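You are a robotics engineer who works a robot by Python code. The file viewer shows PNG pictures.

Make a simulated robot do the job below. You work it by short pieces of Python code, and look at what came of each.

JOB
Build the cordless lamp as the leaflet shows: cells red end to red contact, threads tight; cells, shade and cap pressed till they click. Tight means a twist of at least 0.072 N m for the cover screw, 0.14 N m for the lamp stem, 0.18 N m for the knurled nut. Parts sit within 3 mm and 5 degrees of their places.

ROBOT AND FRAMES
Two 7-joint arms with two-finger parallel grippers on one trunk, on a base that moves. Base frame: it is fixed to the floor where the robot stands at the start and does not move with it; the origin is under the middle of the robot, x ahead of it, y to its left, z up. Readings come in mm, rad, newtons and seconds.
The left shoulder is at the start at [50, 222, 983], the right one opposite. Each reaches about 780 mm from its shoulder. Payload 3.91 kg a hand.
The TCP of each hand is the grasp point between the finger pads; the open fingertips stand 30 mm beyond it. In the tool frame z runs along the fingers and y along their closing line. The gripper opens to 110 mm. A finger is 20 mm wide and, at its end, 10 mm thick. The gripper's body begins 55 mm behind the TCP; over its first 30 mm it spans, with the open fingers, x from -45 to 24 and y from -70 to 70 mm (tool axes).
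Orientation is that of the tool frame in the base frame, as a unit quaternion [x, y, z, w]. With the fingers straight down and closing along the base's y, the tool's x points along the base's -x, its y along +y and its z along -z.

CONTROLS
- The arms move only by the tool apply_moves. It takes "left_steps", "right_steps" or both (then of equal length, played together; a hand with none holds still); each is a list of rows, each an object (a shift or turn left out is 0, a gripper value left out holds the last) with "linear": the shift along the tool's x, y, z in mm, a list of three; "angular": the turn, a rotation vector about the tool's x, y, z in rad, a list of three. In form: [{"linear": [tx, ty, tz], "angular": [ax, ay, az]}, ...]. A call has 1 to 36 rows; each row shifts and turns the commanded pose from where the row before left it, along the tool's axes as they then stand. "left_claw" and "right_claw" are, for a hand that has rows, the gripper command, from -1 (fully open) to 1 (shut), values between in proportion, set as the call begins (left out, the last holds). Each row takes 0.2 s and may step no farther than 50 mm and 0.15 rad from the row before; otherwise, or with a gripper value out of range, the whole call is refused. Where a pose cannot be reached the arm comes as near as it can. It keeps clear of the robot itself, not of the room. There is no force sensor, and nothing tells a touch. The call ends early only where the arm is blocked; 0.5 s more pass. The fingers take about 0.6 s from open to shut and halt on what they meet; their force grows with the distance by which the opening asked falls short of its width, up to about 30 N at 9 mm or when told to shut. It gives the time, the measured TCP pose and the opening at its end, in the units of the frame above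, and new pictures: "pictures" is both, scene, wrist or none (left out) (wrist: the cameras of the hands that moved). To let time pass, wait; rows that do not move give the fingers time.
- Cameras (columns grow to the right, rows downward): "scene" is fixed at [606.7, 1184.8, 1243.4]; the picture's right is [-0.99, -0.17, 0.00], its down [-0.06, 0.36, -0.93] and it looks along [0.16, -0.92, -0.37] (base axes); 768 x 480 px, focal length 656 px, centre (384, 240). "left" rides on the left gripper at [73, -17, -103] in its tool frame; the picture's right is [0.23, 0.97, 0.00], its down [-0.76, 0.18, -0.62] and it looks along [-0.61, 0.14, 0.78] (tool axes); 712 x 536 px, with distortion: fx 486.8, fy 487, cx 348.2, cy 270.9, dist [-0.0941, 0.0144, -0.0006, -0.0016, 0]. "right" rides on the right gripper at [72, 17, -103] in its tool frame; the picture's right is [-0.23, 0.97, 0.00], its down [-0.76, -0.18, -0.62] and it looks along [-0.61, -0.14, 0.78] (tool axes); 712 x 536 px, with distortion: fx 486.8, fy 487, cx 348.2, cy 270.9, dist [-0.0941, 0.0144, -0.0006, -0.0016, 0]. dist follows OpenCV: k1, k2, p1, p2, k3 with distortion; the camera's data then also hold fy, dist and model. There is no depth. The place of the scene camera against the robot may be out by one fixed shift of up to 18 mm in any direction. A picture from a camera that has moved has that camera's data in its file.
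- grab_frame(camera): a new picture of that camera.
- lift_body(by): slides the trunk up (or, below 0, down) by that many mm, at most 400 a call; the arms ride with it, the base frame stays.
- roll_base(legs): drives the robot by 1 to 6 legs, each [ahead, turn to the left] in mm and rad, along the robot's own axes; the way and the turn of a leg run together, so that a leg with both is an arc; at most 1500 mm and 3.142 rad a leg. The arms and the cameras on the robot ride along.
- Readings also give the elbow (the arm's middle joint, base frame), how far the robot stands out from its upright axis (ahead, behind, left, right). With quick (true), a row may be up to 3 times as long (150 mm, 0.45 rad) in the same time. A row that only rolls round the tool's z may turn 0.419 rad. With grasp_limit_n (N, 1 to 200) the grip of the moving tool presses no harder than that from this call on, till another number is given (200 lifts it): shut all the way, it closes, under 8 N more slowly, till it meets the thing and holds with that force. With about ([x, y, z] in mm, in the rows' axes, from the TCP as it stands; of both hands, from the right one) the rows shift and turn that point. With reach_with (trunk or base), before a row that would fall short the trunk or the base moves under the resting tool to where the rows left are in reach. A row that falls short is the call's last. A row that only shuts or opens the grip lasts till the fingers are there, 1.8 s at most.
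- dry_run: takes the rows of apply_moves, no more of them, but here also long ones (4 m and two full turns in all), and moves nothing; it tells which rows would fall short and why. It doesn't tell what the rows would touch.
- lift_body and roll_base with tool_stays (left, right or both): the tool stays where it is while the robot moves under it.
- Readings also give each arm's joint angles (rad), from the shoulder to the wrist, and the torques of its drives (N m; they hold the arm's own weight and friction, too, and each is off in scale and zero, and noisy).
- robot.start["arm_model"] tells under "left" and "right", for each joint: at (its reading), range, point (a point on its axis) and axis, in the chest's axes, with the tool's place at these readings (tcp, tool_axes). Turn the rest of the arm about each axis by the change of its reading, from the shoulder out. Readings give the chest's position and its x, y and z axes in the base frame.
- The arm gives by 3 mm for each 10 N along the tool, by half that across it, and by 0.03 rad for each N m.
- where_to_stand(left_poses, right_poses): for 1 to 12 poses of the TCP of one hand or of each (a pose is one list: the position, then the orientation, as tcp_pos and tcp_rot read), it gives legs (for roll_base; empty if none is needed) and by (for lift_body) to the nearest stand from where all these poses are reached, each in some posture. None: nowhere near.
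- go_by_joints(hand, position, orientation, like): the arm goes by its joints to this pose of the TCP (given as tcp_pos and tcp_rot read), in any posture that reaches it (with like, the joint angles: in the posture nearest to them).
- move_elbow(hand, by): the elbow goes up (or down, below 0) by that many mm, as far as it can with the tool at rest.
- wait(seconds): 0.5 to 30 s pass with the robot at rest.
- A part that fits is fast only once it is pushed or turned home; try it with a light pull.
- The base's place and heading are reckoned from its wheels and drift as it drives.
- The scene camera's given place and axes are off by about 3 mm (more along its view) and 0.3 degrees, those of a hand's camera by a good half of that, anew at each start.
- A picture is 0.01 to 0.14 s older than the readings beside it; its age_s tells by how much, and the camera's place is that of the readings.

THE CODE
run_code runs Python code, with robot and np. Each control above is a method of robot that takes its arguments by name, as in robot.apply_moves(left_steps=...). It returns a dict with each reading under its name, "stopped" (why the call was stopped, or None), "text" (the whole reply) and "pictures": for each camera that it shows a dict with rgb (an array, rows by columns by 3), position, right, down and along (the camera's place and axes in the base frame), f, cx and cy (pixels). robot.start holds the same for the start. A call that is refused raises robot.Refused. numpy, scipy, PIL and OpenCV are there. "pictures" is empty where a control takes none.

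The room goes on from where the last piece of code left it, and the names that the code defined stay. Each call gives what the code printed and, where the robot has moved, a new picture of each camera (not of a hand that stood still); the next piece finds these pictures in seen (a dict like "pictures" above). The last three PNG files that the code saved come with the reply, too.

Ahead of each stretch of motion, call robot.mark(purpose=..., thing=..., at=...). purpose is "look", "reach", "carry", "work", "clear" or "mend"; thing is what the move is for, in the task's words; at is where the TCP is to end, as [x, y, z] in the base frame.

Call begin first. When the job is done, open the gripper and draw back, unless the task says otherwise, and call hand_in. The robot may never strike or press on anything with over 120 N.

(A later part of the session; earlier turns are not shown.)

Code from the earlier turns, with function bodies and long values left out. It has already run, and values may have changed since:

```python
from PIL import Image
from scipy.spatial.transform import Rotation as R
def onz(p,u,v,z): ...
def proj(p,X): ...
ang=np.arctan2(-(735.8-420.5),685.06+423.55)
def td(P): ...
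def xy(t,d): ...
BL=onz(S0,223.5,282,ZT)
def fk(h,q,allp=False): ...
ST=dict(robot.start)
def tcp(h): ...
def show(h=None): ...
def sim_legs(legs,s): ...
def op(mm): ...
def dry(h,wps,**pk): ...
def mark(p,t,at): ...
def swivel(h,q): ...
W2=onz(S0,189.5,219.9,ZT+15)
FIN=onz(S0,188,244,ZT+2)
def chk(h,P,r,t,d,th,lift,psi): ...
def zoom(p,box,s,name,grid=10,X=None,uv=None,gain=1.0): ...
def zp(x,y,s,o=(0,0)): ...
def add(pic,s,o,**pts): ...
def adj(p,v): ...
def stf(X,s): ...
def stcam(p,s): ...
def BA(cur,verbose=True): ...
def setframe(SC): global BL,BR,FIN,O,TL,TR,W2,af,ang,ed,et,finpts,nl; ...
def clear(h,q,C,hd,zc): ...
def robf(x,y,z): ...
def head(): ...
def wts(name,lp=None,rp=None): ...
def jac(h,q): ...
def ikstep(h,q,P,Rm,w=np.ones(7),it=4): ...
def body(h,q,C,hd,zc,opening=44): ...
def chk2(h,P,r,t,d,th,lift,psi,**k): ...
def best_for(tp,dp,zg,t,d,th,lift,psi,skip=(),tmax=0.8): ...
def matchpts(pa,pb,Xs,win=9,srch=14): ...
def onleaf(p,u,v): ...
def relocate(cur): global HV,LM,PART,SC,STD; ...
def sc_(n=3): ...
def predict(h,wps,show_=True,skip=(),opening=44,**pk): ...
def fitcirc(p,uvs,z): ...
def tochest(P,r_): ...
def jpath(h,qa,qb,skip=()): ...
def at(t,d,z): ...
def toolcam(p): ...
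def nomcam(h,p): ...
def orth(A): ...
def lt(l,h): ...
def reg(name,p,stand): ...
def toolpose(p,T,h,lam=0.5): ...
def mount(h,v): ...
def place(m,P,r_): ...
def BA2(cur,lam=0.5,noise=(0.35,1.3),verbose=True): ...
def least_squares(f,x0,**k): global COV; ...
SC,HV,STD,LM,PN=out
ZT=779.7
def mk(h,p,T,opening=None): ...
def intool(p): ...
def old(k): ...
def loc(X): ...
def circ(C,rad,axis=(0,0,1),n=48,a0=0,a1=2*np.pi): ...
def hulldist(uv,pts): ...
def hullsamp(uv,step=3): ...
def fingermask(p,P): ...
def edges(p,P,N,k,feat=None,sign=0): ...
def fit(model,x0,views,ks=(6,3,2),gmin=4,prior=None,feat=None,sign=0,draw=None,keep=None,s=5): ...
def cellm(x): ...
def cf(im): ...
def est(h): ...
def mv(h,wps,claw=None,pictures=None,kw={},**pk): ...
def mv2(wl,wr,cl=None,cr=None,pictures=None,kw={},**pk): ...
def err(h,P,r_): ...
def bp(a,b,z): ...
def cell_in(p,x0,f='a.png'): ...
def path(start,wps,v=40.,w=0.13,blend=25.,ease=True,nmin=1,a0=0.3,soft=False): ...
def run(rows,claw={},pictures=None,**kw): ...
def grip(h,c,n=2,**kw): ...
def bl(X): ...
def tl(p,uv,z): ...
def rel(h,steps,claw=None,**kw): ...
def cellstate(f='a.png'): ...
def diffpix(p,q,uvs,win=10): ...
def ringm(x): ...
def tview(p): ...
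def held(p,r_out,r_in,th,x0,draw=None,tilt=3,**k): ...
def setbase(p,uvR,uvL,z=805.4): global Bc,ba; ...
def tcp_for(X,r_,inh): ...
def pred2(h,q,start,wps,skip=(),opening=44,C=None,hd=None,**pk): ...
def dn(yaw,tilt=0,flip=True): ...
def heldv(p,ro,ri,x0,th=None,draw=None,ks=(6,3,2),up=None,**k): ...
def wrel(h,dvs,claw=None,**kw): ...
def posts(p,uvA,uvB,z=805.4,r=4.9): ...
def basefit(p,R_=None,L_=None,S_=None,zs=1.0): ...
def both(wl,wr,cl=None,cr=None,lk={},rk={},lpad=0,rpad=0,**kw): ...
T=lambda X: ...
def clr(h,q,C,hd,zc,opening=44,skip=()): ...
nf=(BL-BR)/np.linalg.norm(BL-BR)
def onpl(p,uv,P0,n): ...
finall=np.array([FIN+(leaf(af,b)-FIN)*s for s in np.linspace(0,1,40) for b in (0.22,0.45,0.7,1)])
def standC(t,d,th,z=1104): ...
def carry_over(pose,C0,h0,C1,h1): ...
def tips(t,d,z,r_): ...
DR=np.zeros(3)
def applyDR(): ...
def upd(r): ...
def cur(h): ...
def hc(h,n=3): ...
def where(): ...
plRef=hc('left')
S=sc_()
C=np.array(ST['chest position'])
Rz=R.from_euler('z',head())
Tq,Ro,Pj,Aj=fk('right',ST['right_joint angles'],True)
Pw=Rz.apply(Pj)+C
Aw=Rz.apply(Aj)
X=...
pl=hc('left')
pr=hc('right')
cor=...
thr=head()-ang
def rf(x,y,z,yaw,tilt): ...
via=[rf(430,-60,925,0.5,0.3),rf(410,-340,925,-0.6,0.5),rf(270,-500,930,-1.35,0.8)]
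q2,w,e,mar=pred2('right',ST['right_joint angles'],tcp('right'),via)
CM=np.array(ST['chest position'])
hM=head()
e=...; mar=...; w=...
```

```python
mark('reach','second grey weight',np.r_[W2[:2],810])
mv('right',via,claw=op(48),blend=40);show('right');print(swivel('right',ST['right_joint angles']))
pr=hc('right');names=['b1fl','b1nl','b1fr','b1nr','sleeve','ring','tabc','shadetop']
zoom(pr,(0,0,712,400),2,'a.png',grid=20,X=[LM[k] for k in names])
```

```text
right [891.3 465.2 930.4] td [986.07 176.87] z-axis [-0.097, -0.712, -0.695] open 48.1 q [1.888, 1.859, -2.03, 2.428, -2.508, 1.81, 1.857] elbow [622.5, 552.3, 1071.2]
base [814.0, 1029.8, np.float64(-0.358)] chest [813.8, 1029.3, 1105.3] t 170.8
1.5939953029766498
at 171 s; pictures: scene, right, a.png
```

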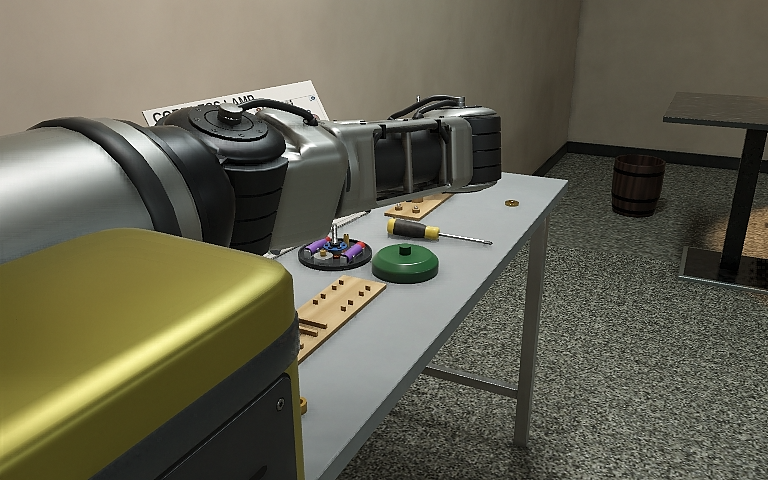

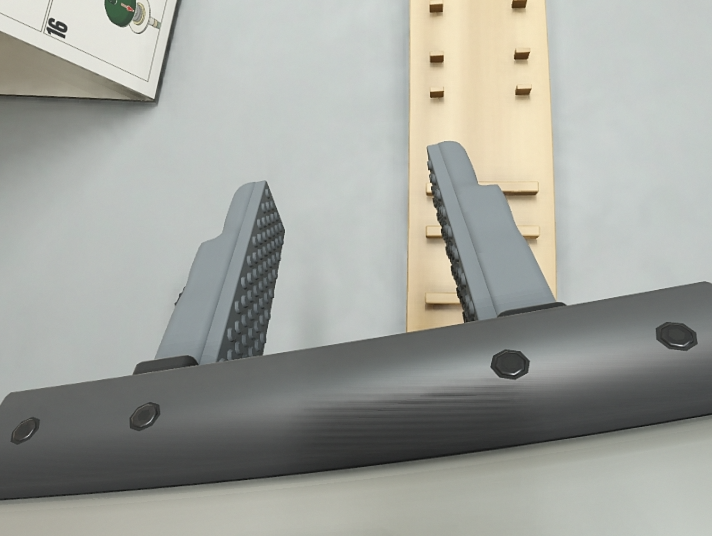

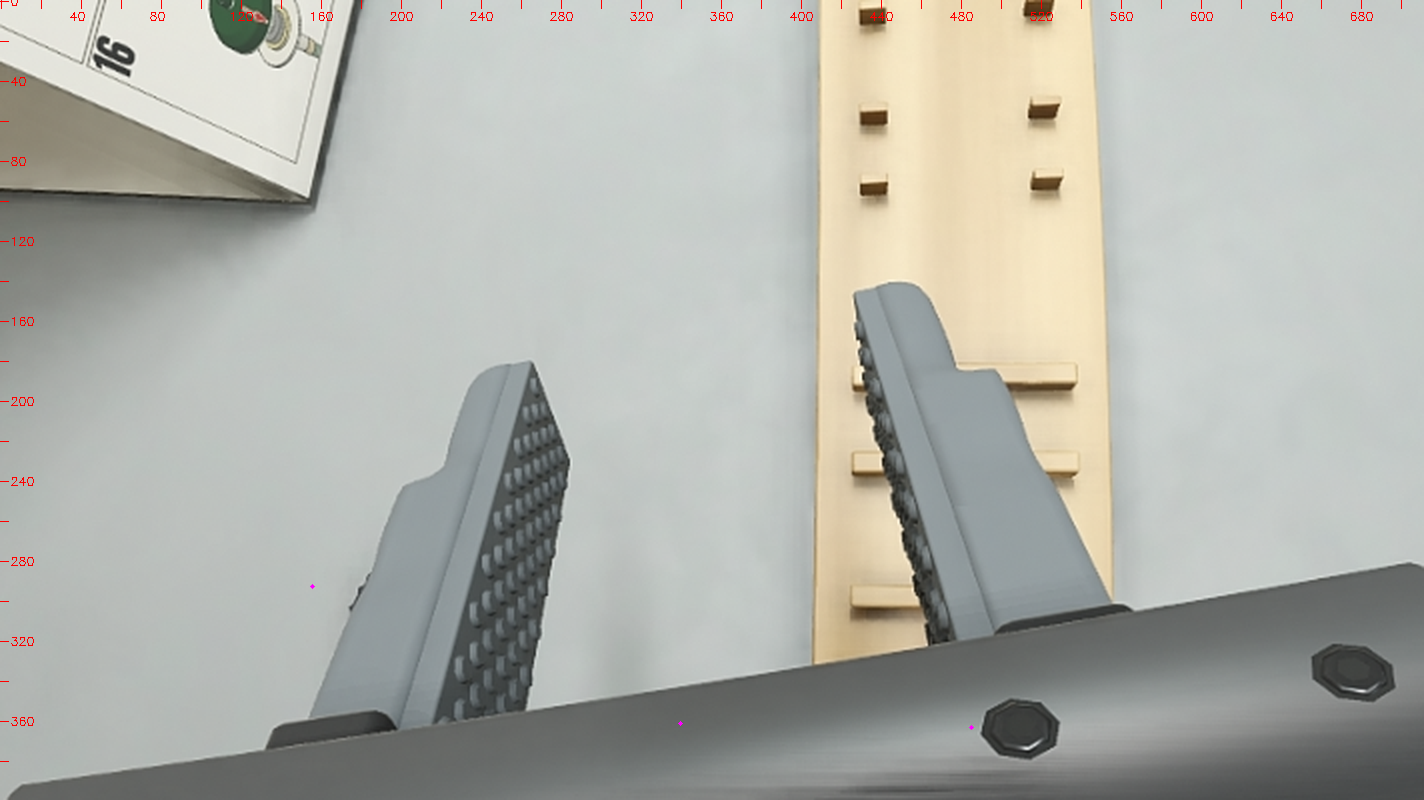

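```python
zoom(plRef,(60,0,660,210),3,'a.png',grid=20)
zoom(pr,(390,0,570,320),4,'b.png',grid=20)
```

```text
at 171 s; pictures: a.png, b.png
```

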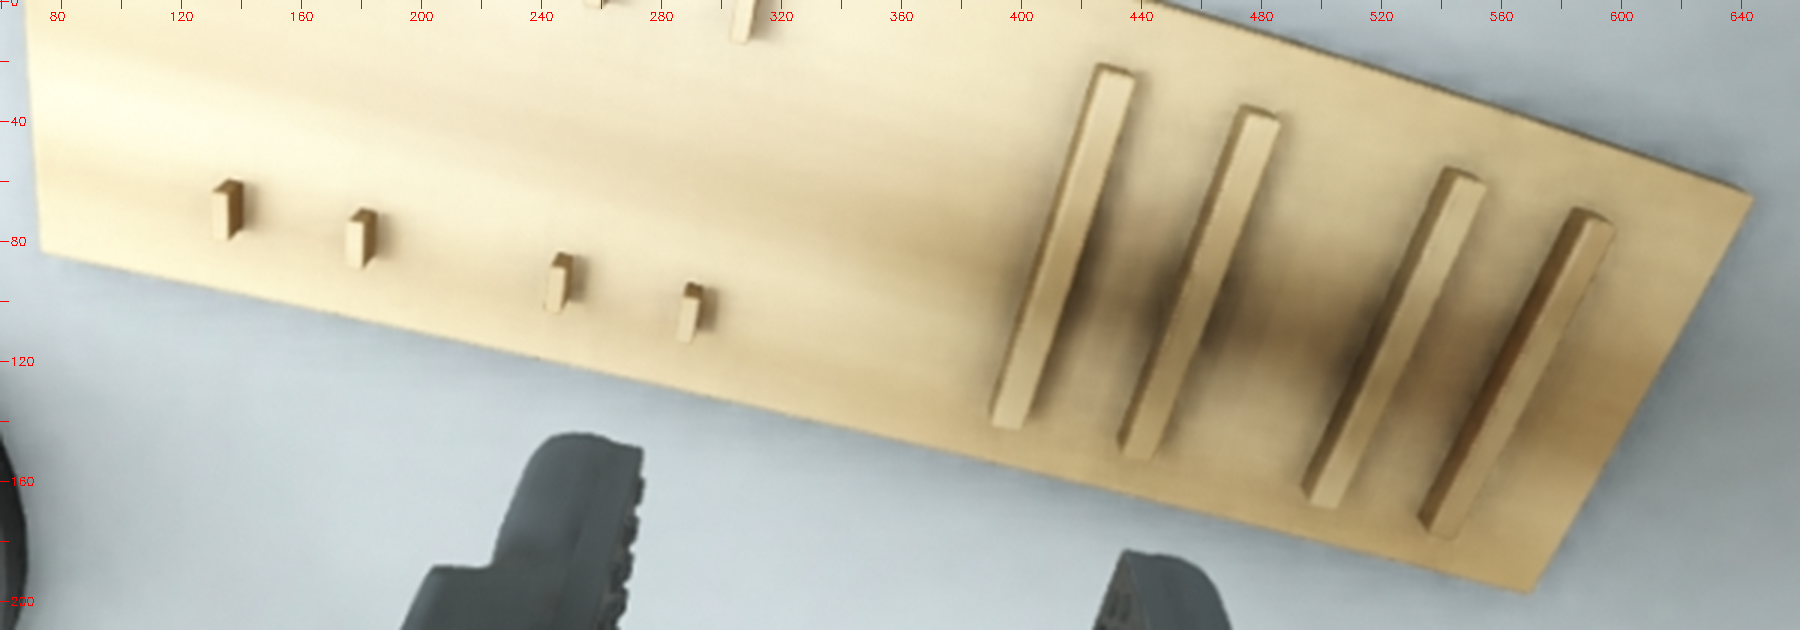

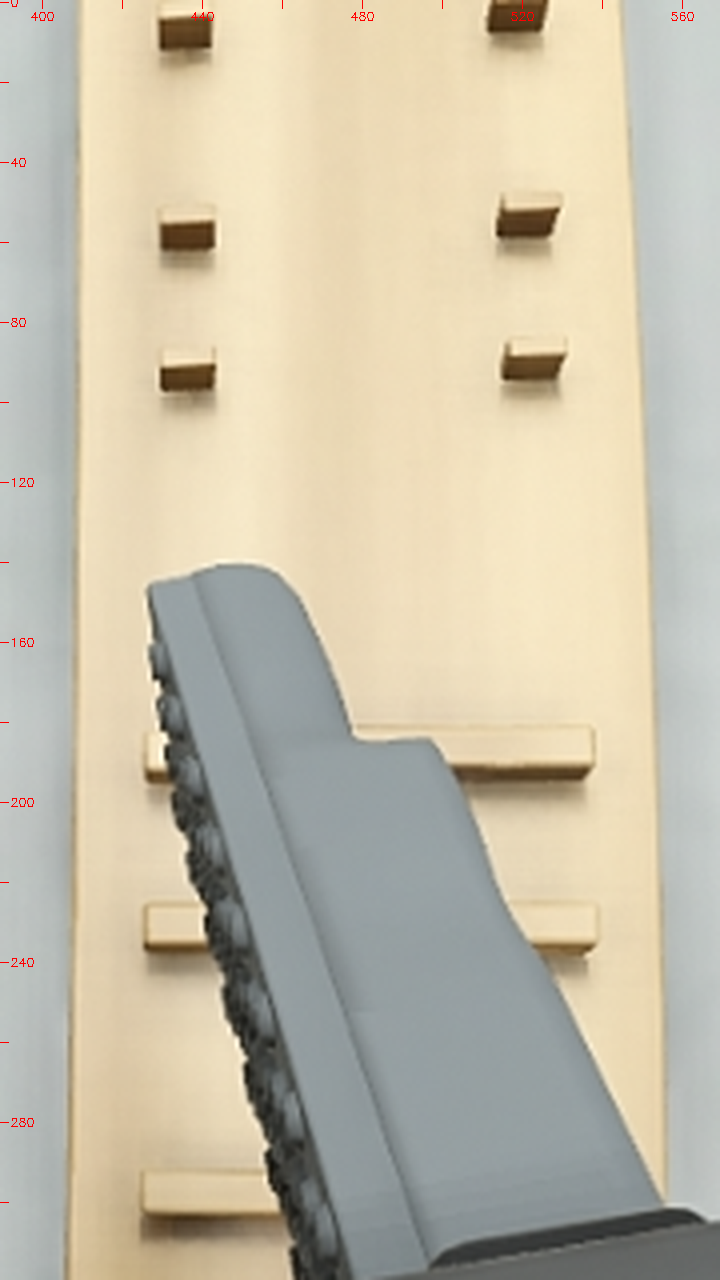

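```python
def solveDR(obs,prior=(50,50,50),apply=True):
    """obs: (picture taken under the current DR, world point, pixel). Updates DR."""
    global DR
    def res(s): return np.concatenate([(proj(stcam(p,s),X)[0]-np.array(uv))/0.7 for p,X,uv in obs]+[s/np.array(prior)])
    sol=least_squares(res,np.zeros(3),loss='soft_l1');s=sol.x;print('step',s,'res px',(sol.fun[:-3]*0.7).round(1))
    if apply:
        c=np.array([600,100,0.]);n=stf(stf(c,DR),s)-c;DR=np.array([n[0],n[1],DR[2]+s[2]]);applyDR();print('DR',DR);where()
    return s
M=[((1119,74),(594,745)),((1007,428),(146,751)),((1264,116),(598,923)),((1138,458),(145,924)),((1324,506),(141,1192)),((688,319),(187,358)),((556,290),(187,213)),((355,243),(184,9))]
obs=[(pr,onz(plRef,*zp(*a,3,(60,0)),793.4),zp(*b,4,(390,0))) for a,b in M]
print([T(o[1]) for o in obs])
solveDR(obs)
pr=hc('right');pl=hc('left')
print('leaflet corner',T(onz(pr,156.5,103,ZT)),T(BL))
print('baseboard',[T(onz(pl,u,v,0)) for u,v in((100,97),(350,149),(600,204))],[T(onz(pl,u,v,80)) for u,v in((100,121),(350,171),(600,225))])
zoom(pl,(0,0,712,300),2.5,'a.png',grid=20,gain=1.5)
```

```text
[[914.9, 136.6, 793.4], [915.4, 196.4, 793.4], [938.8, 136.5, 793.4], [939.6, 195.9, 793.4], [975.8, 196.1, 793.4], [858.1, 190.8, 793.4], [835.9, 191.1, 793.4], [802.8, 190.8, 793.4]]
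step [ 38.46 -31.57  21.04] res px [-0.1 -0.1 -0.3 -0.1 -0.  -0.6  0.3  0.1 -0.  -0.   0.2 -0.  -0.4  0.5
  0.6  0.3]
DR [ 38.46 -31.57  21.04]
stand [1480.59  -41.22] -1.72 chest z 1105.3
leaflet corner [850.6, 373.0, 779.7] [847.6, 375.2, 781.7]
baseboard [[1309.0, 660.5, 0.0], [1868.0, 660.5, 0.0], [2510.1, 651.9, 0.0]] [[1340.9, 677.3, 80.0], [1871.5, 674.8, 80.0], [2483.5, 668.9, 80.0]]
at 171 s; pictures: a.png
```

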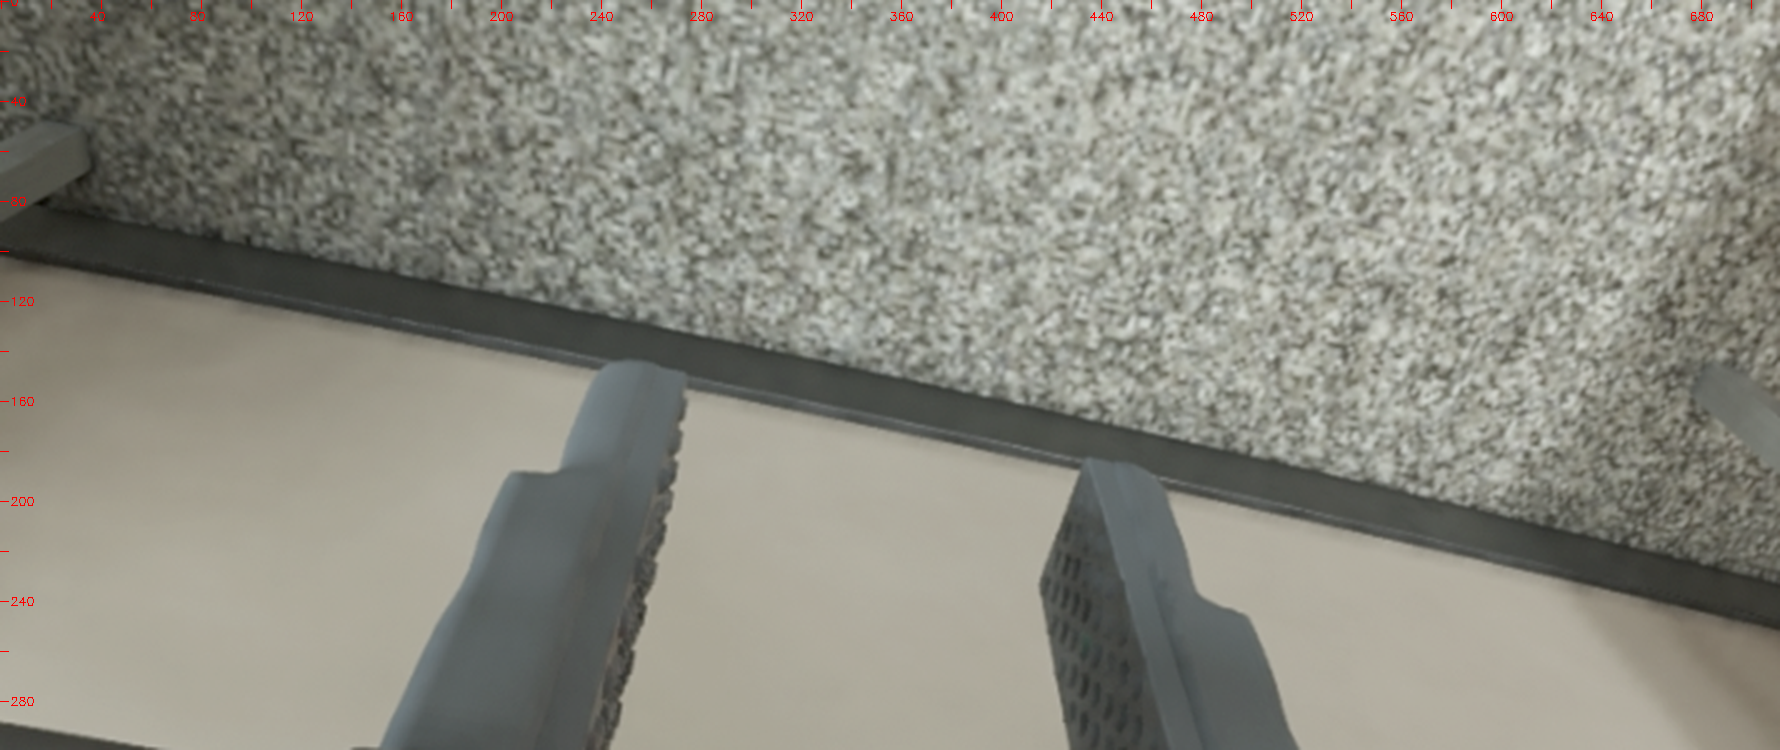

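```python
print([T(onz(pl,u,v,0)) for u,v in((36,65),(33,51),(20,48))])
WALL=670
CM=np.array(ST['chest position']);hM=head();q2=ST['right_joint angles'];sM=tcp('right');st=np.array(ST['robot x, y, heading']);print(T(CM),td(st))
for L,tn in((260,0.03),(275,0.03),(245,0.03),(260,0.0)):
    e_=sim_legs([[L,tn]],st);CE=np.r_[e_[:2]+R.from_euler('z',tn).apply(np.r_[CM[:2]-st[:2],0])[:2],CM[2]];hE=hM+tn;sE=carry_over(sM,CM,hM,CE,hE)
    for yaw,tl_ in((-1.45,0.88),(-1.47,0.95)):
        rG=dn(yaw,tl_)
        wp=[(tips(860,585,880,rG),rG),(tips(700,600,840,rG),rG),(tips(668,604,789,rG),rG)]
        q3,w,e,mar=pred2('right',q2,sE,wp,C=CE,hd=hE,opening=50);print(td(e_).round(),yaw,tl_,round(e),q3,round(swivel('right',q3),2),mar.min().round(2),{k:v for k,v in w.items() if v<80})
    print('   left wall',clr('left',ST['left_joint angles'],CE[:2],hE,CE[2])['wall'])
```

```text
[[1174.0, 616.5, 0.0], [1171.2, 587.5, 0.0], [1143.7, 586.3, 0.0]]
[1480.1, -41.2, 1105.3] [1480.59  -41.22]
[1477.  219.] -1.45 0.88 0 [ 1.47  1.22 -2.28  0.83 -2.15  0.71  1.72] 0.82 0.16 {'leaf': 15, 'wall': 13, 'fin': 10}
[1477.  219.] -1.47 0.95 0 [ 1.45  1.2  -2.29  0.85 -2.27  0.75  1.87] 0.79 0.16 {'leaf': 24, 'wall': 12, 'fin': 10}
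   left wall 97
[1476.  234.] -1.45 0.88 0 [ 1.51  1.28 -2.31  0.91 -2.21  0.73  1.76] 0.83 0.16 {'leaf': 13, 'wall': 13, 'fin': 10}
[1476.  234.] -1.47 0.95 0 [ 1.49  1.26 -2.32  0.93 -2.32  0.76  1.91] 0.81 0.16 {'leaf': 22, 'wall': 12, 'fin': 10}
   left wall 82
[1477.  204.] -1.45 0.88 0 [ 1.42  1.16 -2.24  0.74 -2.08  0.7   1.67] 0.81 0.16 {'leaf': 17, 'wall': 13, 'fin': 10}
[1477.  204.] -1.47 0.95 0 [ 1.4   1.15 -2.26  0.76 -2.2   0.74  1.82] 0.78 0.16 {'leaf': 26, 'wall': 12, 'fin': 10}
   left wall 112
[1473.  219.] -1.45 0.88 0 [ 1.46  1.18 -2.25  0.83 -2.16  0.74  1.72] 0.84 0.16 {'leaf': 14, 'wall': 13, 'fin': 10}
[1473.  219.] -1.47 0.95 0 [ 1.44  1.16 -2.26  0.85 -2.28  0.77  1.86] 0.82 0.16 {'leaf': 23, 'wall': 12, 'fin': 10}
   left wall 89
at 171 s; pictures: none, as the robot has not moved
```

```python
r=upd(robot.roll_base(legs=[[110,0.10],[135,-0.13]]));where();show()
pr=hc('right')
zoom(pr,(0,0,712,400),2,'a.png',grid=20,X=[LM['cap'],LM['ring'],BL,W2,FIN]+[np.r_[xy(t,658),ZT] for t in range(700,1200,25)]+list(finall[::4]))
```

```text
stand [1485.07  206.61] -3.1 chest z 1105.8
left [1469.44 1109.64  929.  ] td [1775.06  533.3 ] z-axis [-0.001, -0.006, -1.0] open 47.8 q [1.574, 1.449, -1.517, 2.313, 1.613, -1.609, 0.897] elbow [1353.4, 1371.6, 1104.5]
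right [1146.3   366.27  931.8 ] td [968.8  449.84] z-axis [-0.099, -0.712, -0.696] open 48.1 q [1.888, 1.861, -2.028, 2.429, -2.506, 1.81, 1.855] elbow [882.0, 452.2, 1073.3]
base [1070.4, 931.9, np.float64(-0.361)] chest [1071.8, 929.2, 1105.8] t 173.1
at 173 s; pictures: scene, right, left, a.png
```

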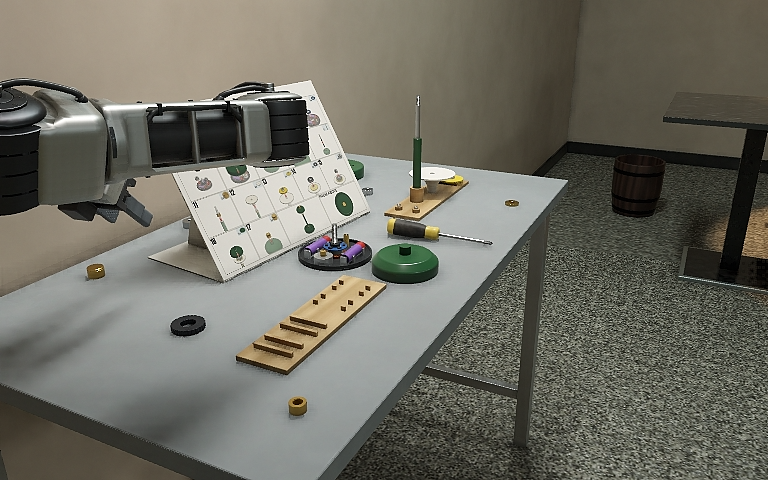

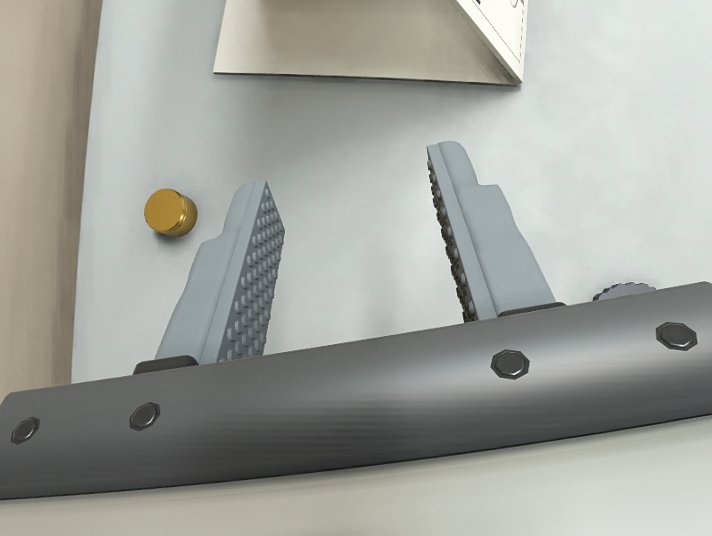

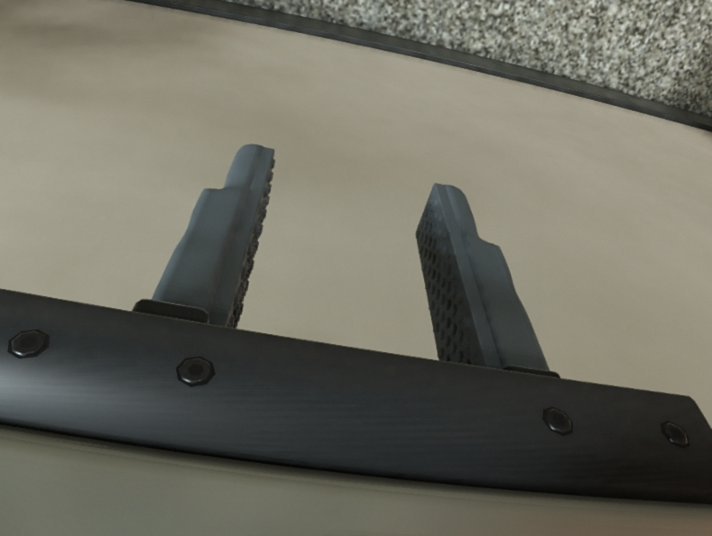

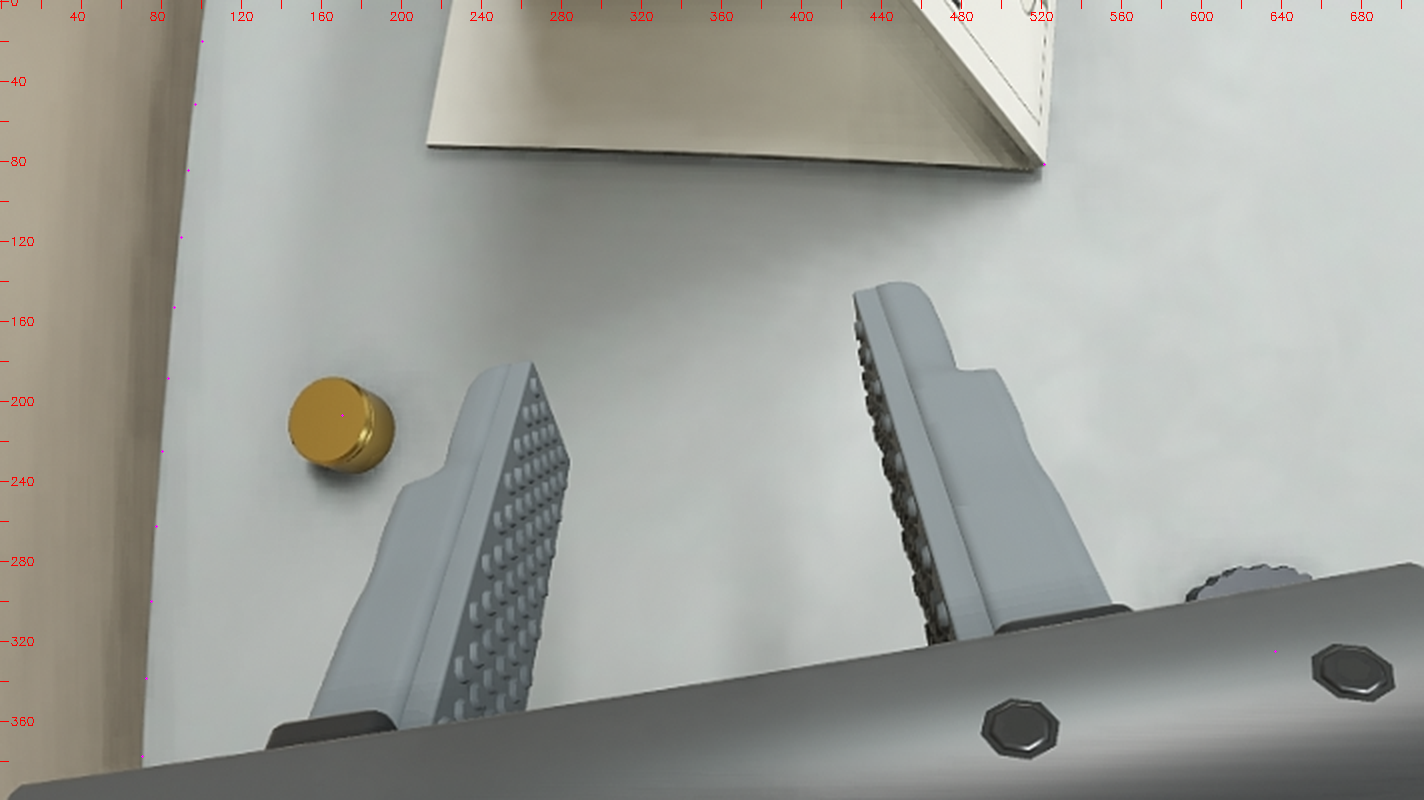

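```python
prE=pr
print('cap',T(onz(pr,163,209,797)),'foot corner',T(onz(pr,213.5,72.5,782)),'edge',T(onz(pr,101,5,ZT)),T(onz(pr,71,380,ZT)))
tlt=0.93;rG=dn(-1.46,tlt)
wp=[(tips(875,582,885,rG),rG),(tips(745,596,850,rG),rG)]
q=predict('right',wp,opening=48)
q3,w,e,mar=pred2('right',q,wp[-1],[(tips(700,600,830,rG),rG),(tips(668,604,789,rG),rG)],opening=48);print(q3,w)
mark('reach','second grey weight',wp[-1][0])
mv('right',wp,v=30)
err('right',*wp[-1]);show('right')
pr=hc('right')
zoom(pr,(0,0,712,400),2,'a.png',grid=20,X=list(circ(W2,16.2))+[np.r_[xy(t,658),ZT] for t in range(500,900,25)]+list(finall[::4]))
```

```text
cap [921.1, 586.7, 797.0] foot corner [827.3, 566.3, 782.0] edge [762.8, 659.2, 779.7] [1026.6, 657.7, 779.7]
q end [ 1.71  1.32 -2.19  1.31 -2.44  1.13  1.84] min [ 1.71  1.32 -2.19  1.31 -2.52  1.13  1.84] max [ 1.89  1.81 -2.05  2.38 -2.44  1.8   1.99] err 0.0 swivel 1.15 {'leaf': 47, 'wall': 21, 'stem': 491, 'white': 522, 'shade': 296, 'cover': 448, 'nut': 442, 'base': 292, 'cap': 85, 'ring': 147, 'sleeve': 265, 'fin': 35}
[ 1.36  1.06 -2.2   0.67 -2.14  0.71  1.71] {'leaf': 27, 'wall': 13, 'stem': 437, 'white': 463, 'shade': 351, 'cover': 371, 'nut': 371, 'base': 269, 'cap': 94, 'ring': 210, 'sleeve': 323, 'fin': 10}
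right at [1222.67  130.24  867.91] off [-0.03 -2.11 -0.02] rot off mrad [-0.53 -2.3   0.02] open 48.1 q7 1.827
right [1221.68  130.21  868.6 ] td [766.55 593.02] z-axis [-0.155, -0.787, -0.597] open 48.1 q [1.656, 1.326, -2.133, 1.302, -2.452, 1.124, 1.827] elbow [1023.4, 403.8, 1105.5]
base [1072.7, 926.9, np.float64(-0.368)] chest [1072.8, 928.5, 1107.6] t 175.9
Traceback (most recent call last):
  File "code124", line 12, in <module>
    zoom(pr,(0,0,712,400),2,'a.png',grid=20,X=list(circ(W2,16.2))+[np.r_[xy(t,658),ZT] for t in range(500,900,25)]+list(finall[::4]))
    ~~~~^^^^^^^^^^^^^^^^^^^^^^^^^^^^^^^^^^^^^^^^^^^^^^^^^^^^^^^^^^^^^^^^^^^^^^^^^^^^^^^^^^^^^^^^^^^^^^^^^^^^^^^^^^^^^^^^^^^^^^^^^^^^^
  File "code17", line 15, in zoom
    for u,v in q: cv2.circle(im,(int(round((u+.5-box[0])*s)),int(round((v+.5-box[1])*s))),1 if len(q)>60 else 2,(255,0,255),-1)
                  ~~~~~~~~~~^^^^^^^^^^^^^^^^^^^^^^^^^^^^^^^^^^^^^^^^^^^^^^^^^^^^^^^^^^^^^^^^^^^^^^^^^^^^^^^^^^^^^^^^^^^^^^^^^^^
cv2.error: OpenCV(4.12.0) :-1: error: (-5:Bad argument) in function 'circle'
> Overload resolution failed:
>  - Can't parse 'center'. Sequence item with index 0 has a wrong type
>  - Can't parse 'center'. Sequence item with index 0 has a wrong type
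at 176 s; pictures: scene, right
```

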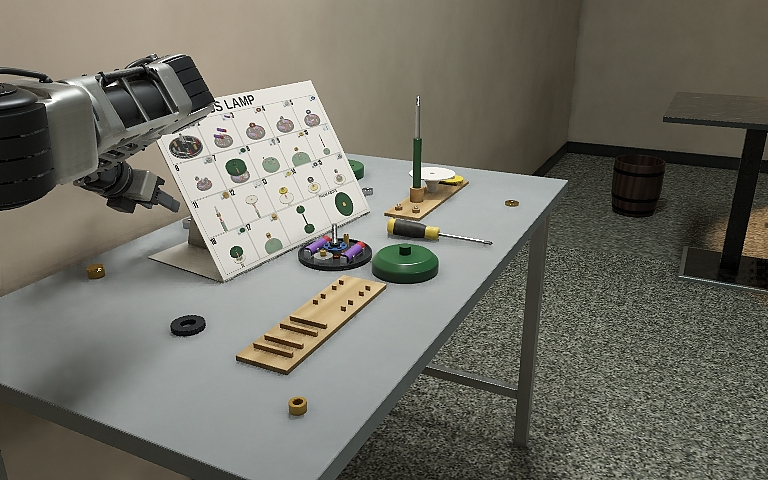

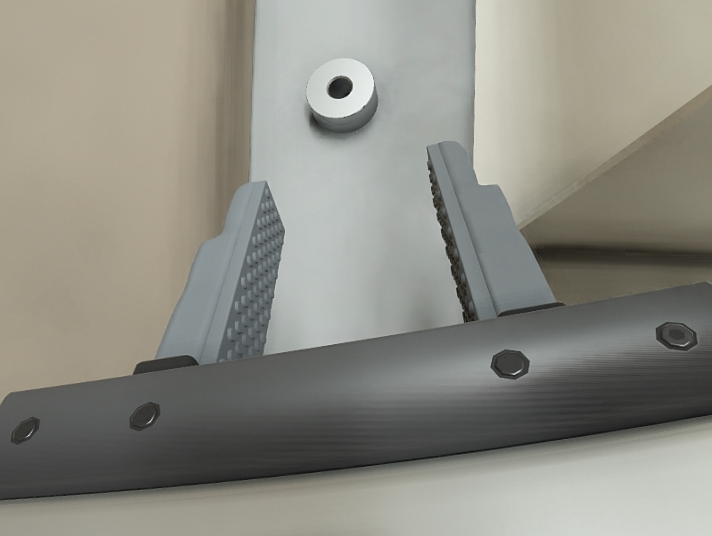

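```python
x2=fit(lambda v:[circ(v[:3],16.2)],[*onz(pr,340,88,794.1)],[pr],prior=[3,3,0.3],ks=(4,2),draw='b.png');print(T(x2),T(W2))
print('fin edge',[T(onpl(pr,uv,FIN,nf)) for uv in((520,228),(600,167),(711,86))],'fin foot',T(onz(pr,540,246,782)),T(onz(pr,711,255,782)))
print('back edge',T(onz(pr,256,5,ZT)),T(onz(pr,250.5,170,ZT)),'foot edge',T(onz(pr,475,5,782)),T(onz(pr,472.5,150,782)))
Xs=np.array(list(finall[::4][:22])+[np.r_[xy(t,658),ZT] for t in range(500,900,25)]+[np.r_[xy(t,670),ZT] for t in range(500,900,25)])
zoom(pr,(150,0,712,330),2.5,'a.png',grid=20,X=Xs,gain=1.2)
```

```text
fit [1207.53   28.3   794.12] n 103 median 0.17
[665.1, 610.3, 794.1] [671.9, 603.9, 794.7]
fin edge [[749.7, 541.9, 819.4], [751.2, 529.4, 869.2], [752.5, 519.4, 904.4]] fin foot [746.4, 527.6, 782.0] [755.6, 458.6, 782.0]
back edge [592.9, 659.6, 779.7] [695.4, 659.1, 779.7] foot edge [617.9, 541.8, 782.0] [698.8, 551.6, 782.0]
at 176 s; pictures: b.png, a.png
```

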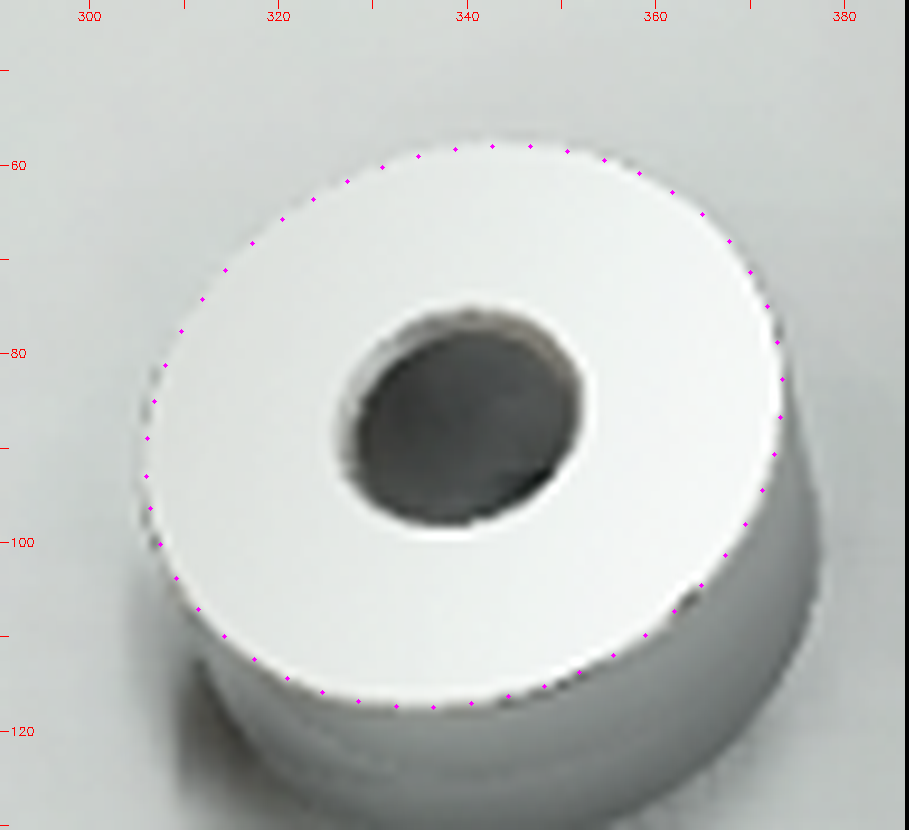

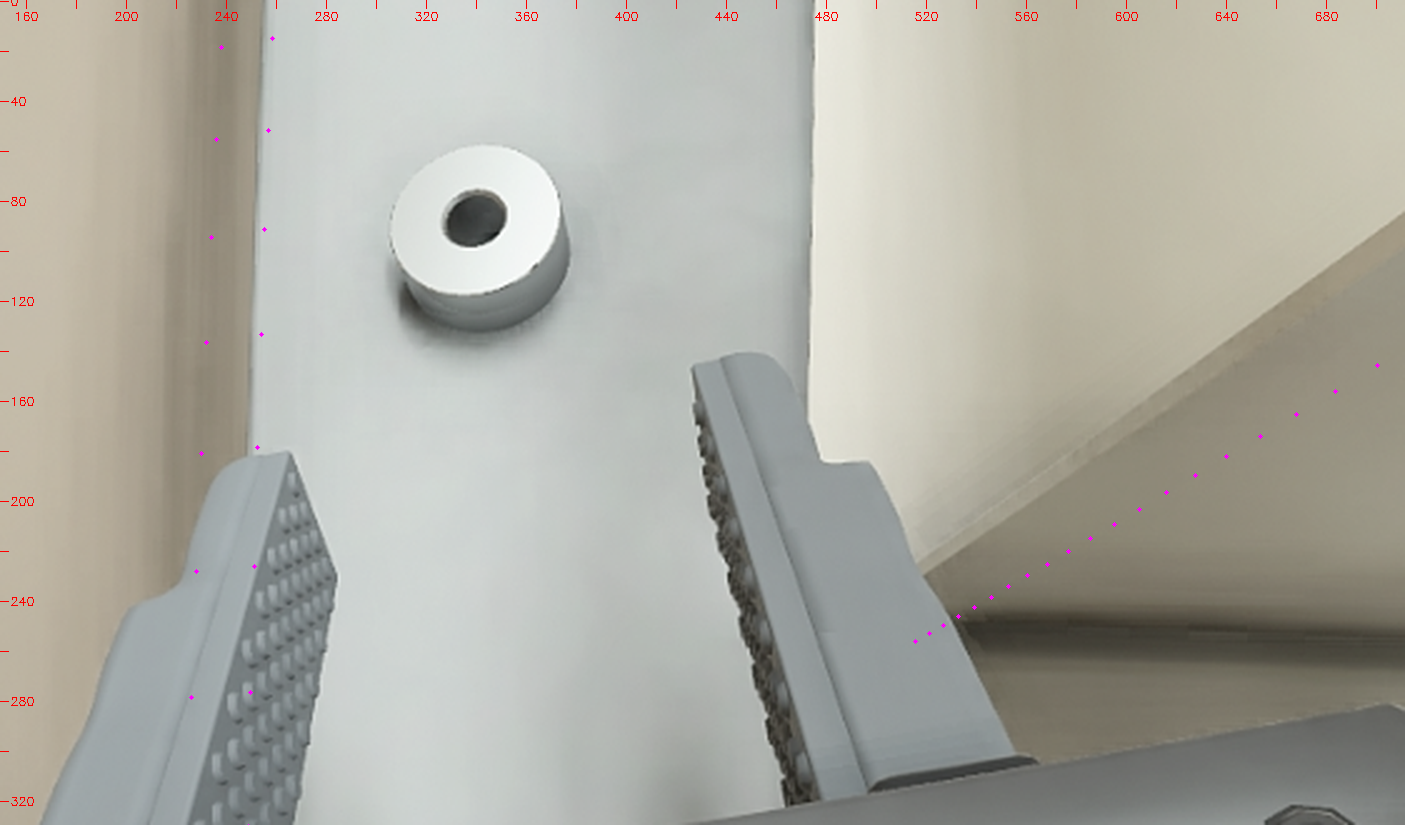

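```python
Fp=onz(pr,540,246,782)
E1=[onpl(pr,uv,Fp,nf) for uv in((525,234),(600,178),(711,98))];print([T(e) for e in E1])
u=(E1[2]-E1[0])/(E1[2]-E1[0])[2]
finall=np.array([E1[0]+u*(z-E1[0][2])-nf*k for z in np.arange(782,980,4) for k in (0,3.5)])
print(T(finall[0]),T(finall[30]))
W2=x2
for yaw in(-1.46,-1.44,-1.42):
    rG=dn(yaw,tlt);fw=np.array([np.cos(ang+yaw),np.sin(ang+yaw),0])
    tip=np.r_[W2[:2],ZT+1.0+10*np.sin(tlt)]+fw*(10*np.cos(tlt)+0.5);G=tip-rG.apply([0,0,30])
    wp=[(G-fw*28+[0,0,32],rG),(G,rG)]
    q3,w,e,mar=pred2('right',ST['right_joint angles'],tcp('right'),wp,opening=48);print(yaw,e,q3,{k:v for k,v in w.items() if v<80})
```

```text
[[745.4, 536.2, 797.5], [746.9, 523.5, 851.6], [748.2, 512.7, 892.9]]
[744.9, 540.0, 782.0] [746.7, 525.3, 842.0]
-1.46 0.00484712628197812 [ 1.28  1.   -2.11  0.5  -2.06  0.67  1.59] {'leaf': 27, 'wall': 6, 'fin': 13}
-1.44 0.004344532261276646 [ 1.29  1.01 -2.12  0.53 -2.07  0.66  1.59] {'leaf': 25, 'wall': 7, 'fin': 11}
-1.42 0.003959969971623397 [ 1.3   1.03 -2.13  0.56 -2.09  0.64  1.6 ] {'leaf': 22, 'wall': 8, 'fin': 10}
at 176 s; pictures: none, as the robot has not moved
```

```python
yaw=-1.43;rG=dn(yaw,tlt);fw=np.array([np.cos(ang+yaw),np.sin(ang+yaw),0])
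tip=np.r_[W2[:2],ZT+1.5+10*np.sin(tlt)]+fw*(10*np.cos(tlt)+0.5);G=tip-rG.apply([0,0,30])
wp=[(G-fw*30+[0,0,32],rG),(G,rG)]
mark('reach','second grey weight',G)
mv('right',wp,v=15,blend=12)
err('right',G,rG);show('right')
p=hc('right');x,t=heldv(p,16.2,0,W2,draw='a.png');print(p['T'][0]+p['T'][1].apply([-10,0,30]))
```

```text
right at [1211.43   47.95  808.49] off [0.99 2.32 1.34] rot off mrad [ 1.09 -1.72 -2.5 ] open 48.1 q7 1.606
right [1210.6    48.56  808.  ] td [685.36 607.12] z-axis [-0.132, -0.79, -0.599] open 48.1 q [1.292, 1.035, -2.093, 0.567, -2.117, 0.665, 1.606] elbow [1100.1, 416.3, 1052.5]
base [1072.7, 926.9, np.float64(-0.368)] chest [1072.8, 928.5, 1107.6] t 178.1
fit [1207.97   29.22  793.84] n 165 median 0.1
in tool [-0.33  0.28 24.03]
[1208.44   30.16  782.52]
at 178 s; pictures: scene, right, a.png
```

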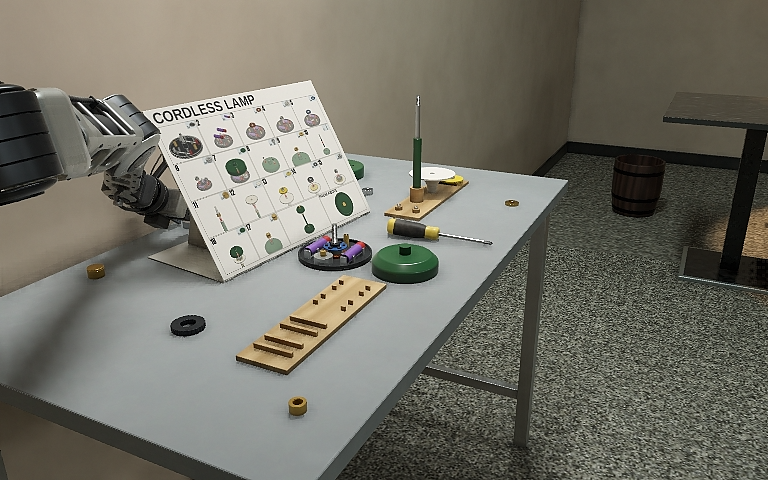

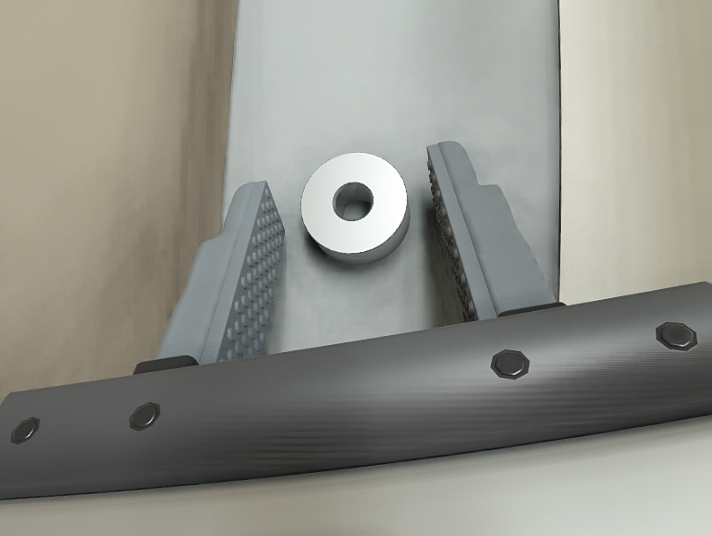

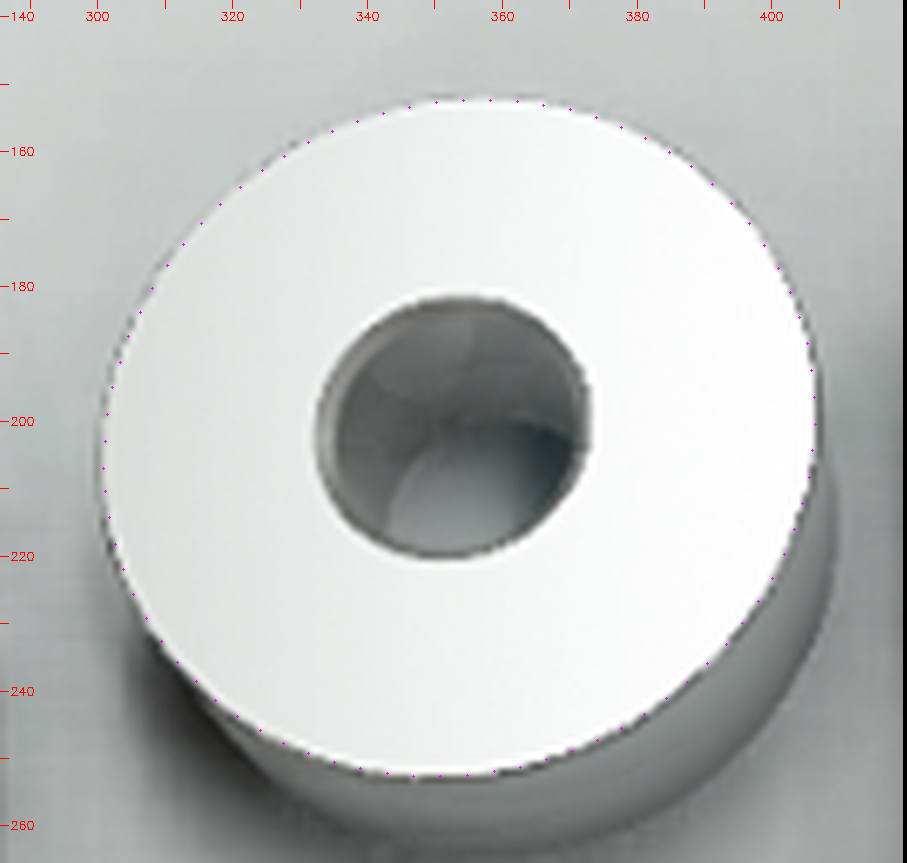

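```python
grip('right',1,n=3)
p0=hc('right');P=cur('right')[0]
wp=[(P-fw*4+[0,0,14],rG),(P-fw*30+[0,0,36],rG),(tips(745,597,855,rG),rG),(tips(875,582,885,rG),rG),(np.r_[xy(975,450),930],dn(-1.4,tlt))]
predict('right',wp,opening=32)
mark('carry','second grey weight',wp[-1][0])
mv('right',wp,v=28,blend=10,soft=True)
p=hc('right');print(ST['right_opening']);show('right')
x,inW2=heldv(p,16.2,0,p['T'][0]+p['T'][1].apply([-0.3,0,24]),draw='a.png');x,_=heldv(p0,16.2,0,p0['T'][0]+p0['T'][1].apply([-0.3,0,24]))
print(diffpix(p0,p,[(353,200)],win=26))
```

```text
opening 32.0
q end [ 1.78  1.79 -2.06  2.47 -2.66  1.86  1.99] min [ 1.38  1.1  -2.14  0.7  -2.66  0.73  1.66] max [ 1.79  1.79 -2.06  2.47 -2.2   1.86  1.99] err 0.0 swivel 1.51 {'leaf': 23, 'wall': 8, 'stem': 447, 'white': 472, 'shade': 301, 'cover': 372, 'nut': 377, 'base': 274, 'cap': 85, 'ring': 144, 'sleeve': 273, 'fin': 13}
32.0
right [1147.76  372.91  927.1 ] td [975.57 449.23] z-axis [-0.105, -0.795, -0.597] open 32.0 q [1.721, 1.799, -1.993, 2.482, -2.648, 1.854, 1.983] elbow [894.9, 449.4, 1087.9]
base [1072.7, 926.9, np.float64(-0.368)] chest [1072.9, 929.7, 1103.2] t 183.2
fit [1144.98  353.43  913.31] n 123 median 0.13
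in tool [-0.08  0.05 24.  ]
fit [1208.39   29.1   793.71] n 122 median 0.11
in tool [-0.12  0.02 24.18]
[(0.1, 0.3, 0.9)]
at 183 s; pictures: scene, right, a.png
```

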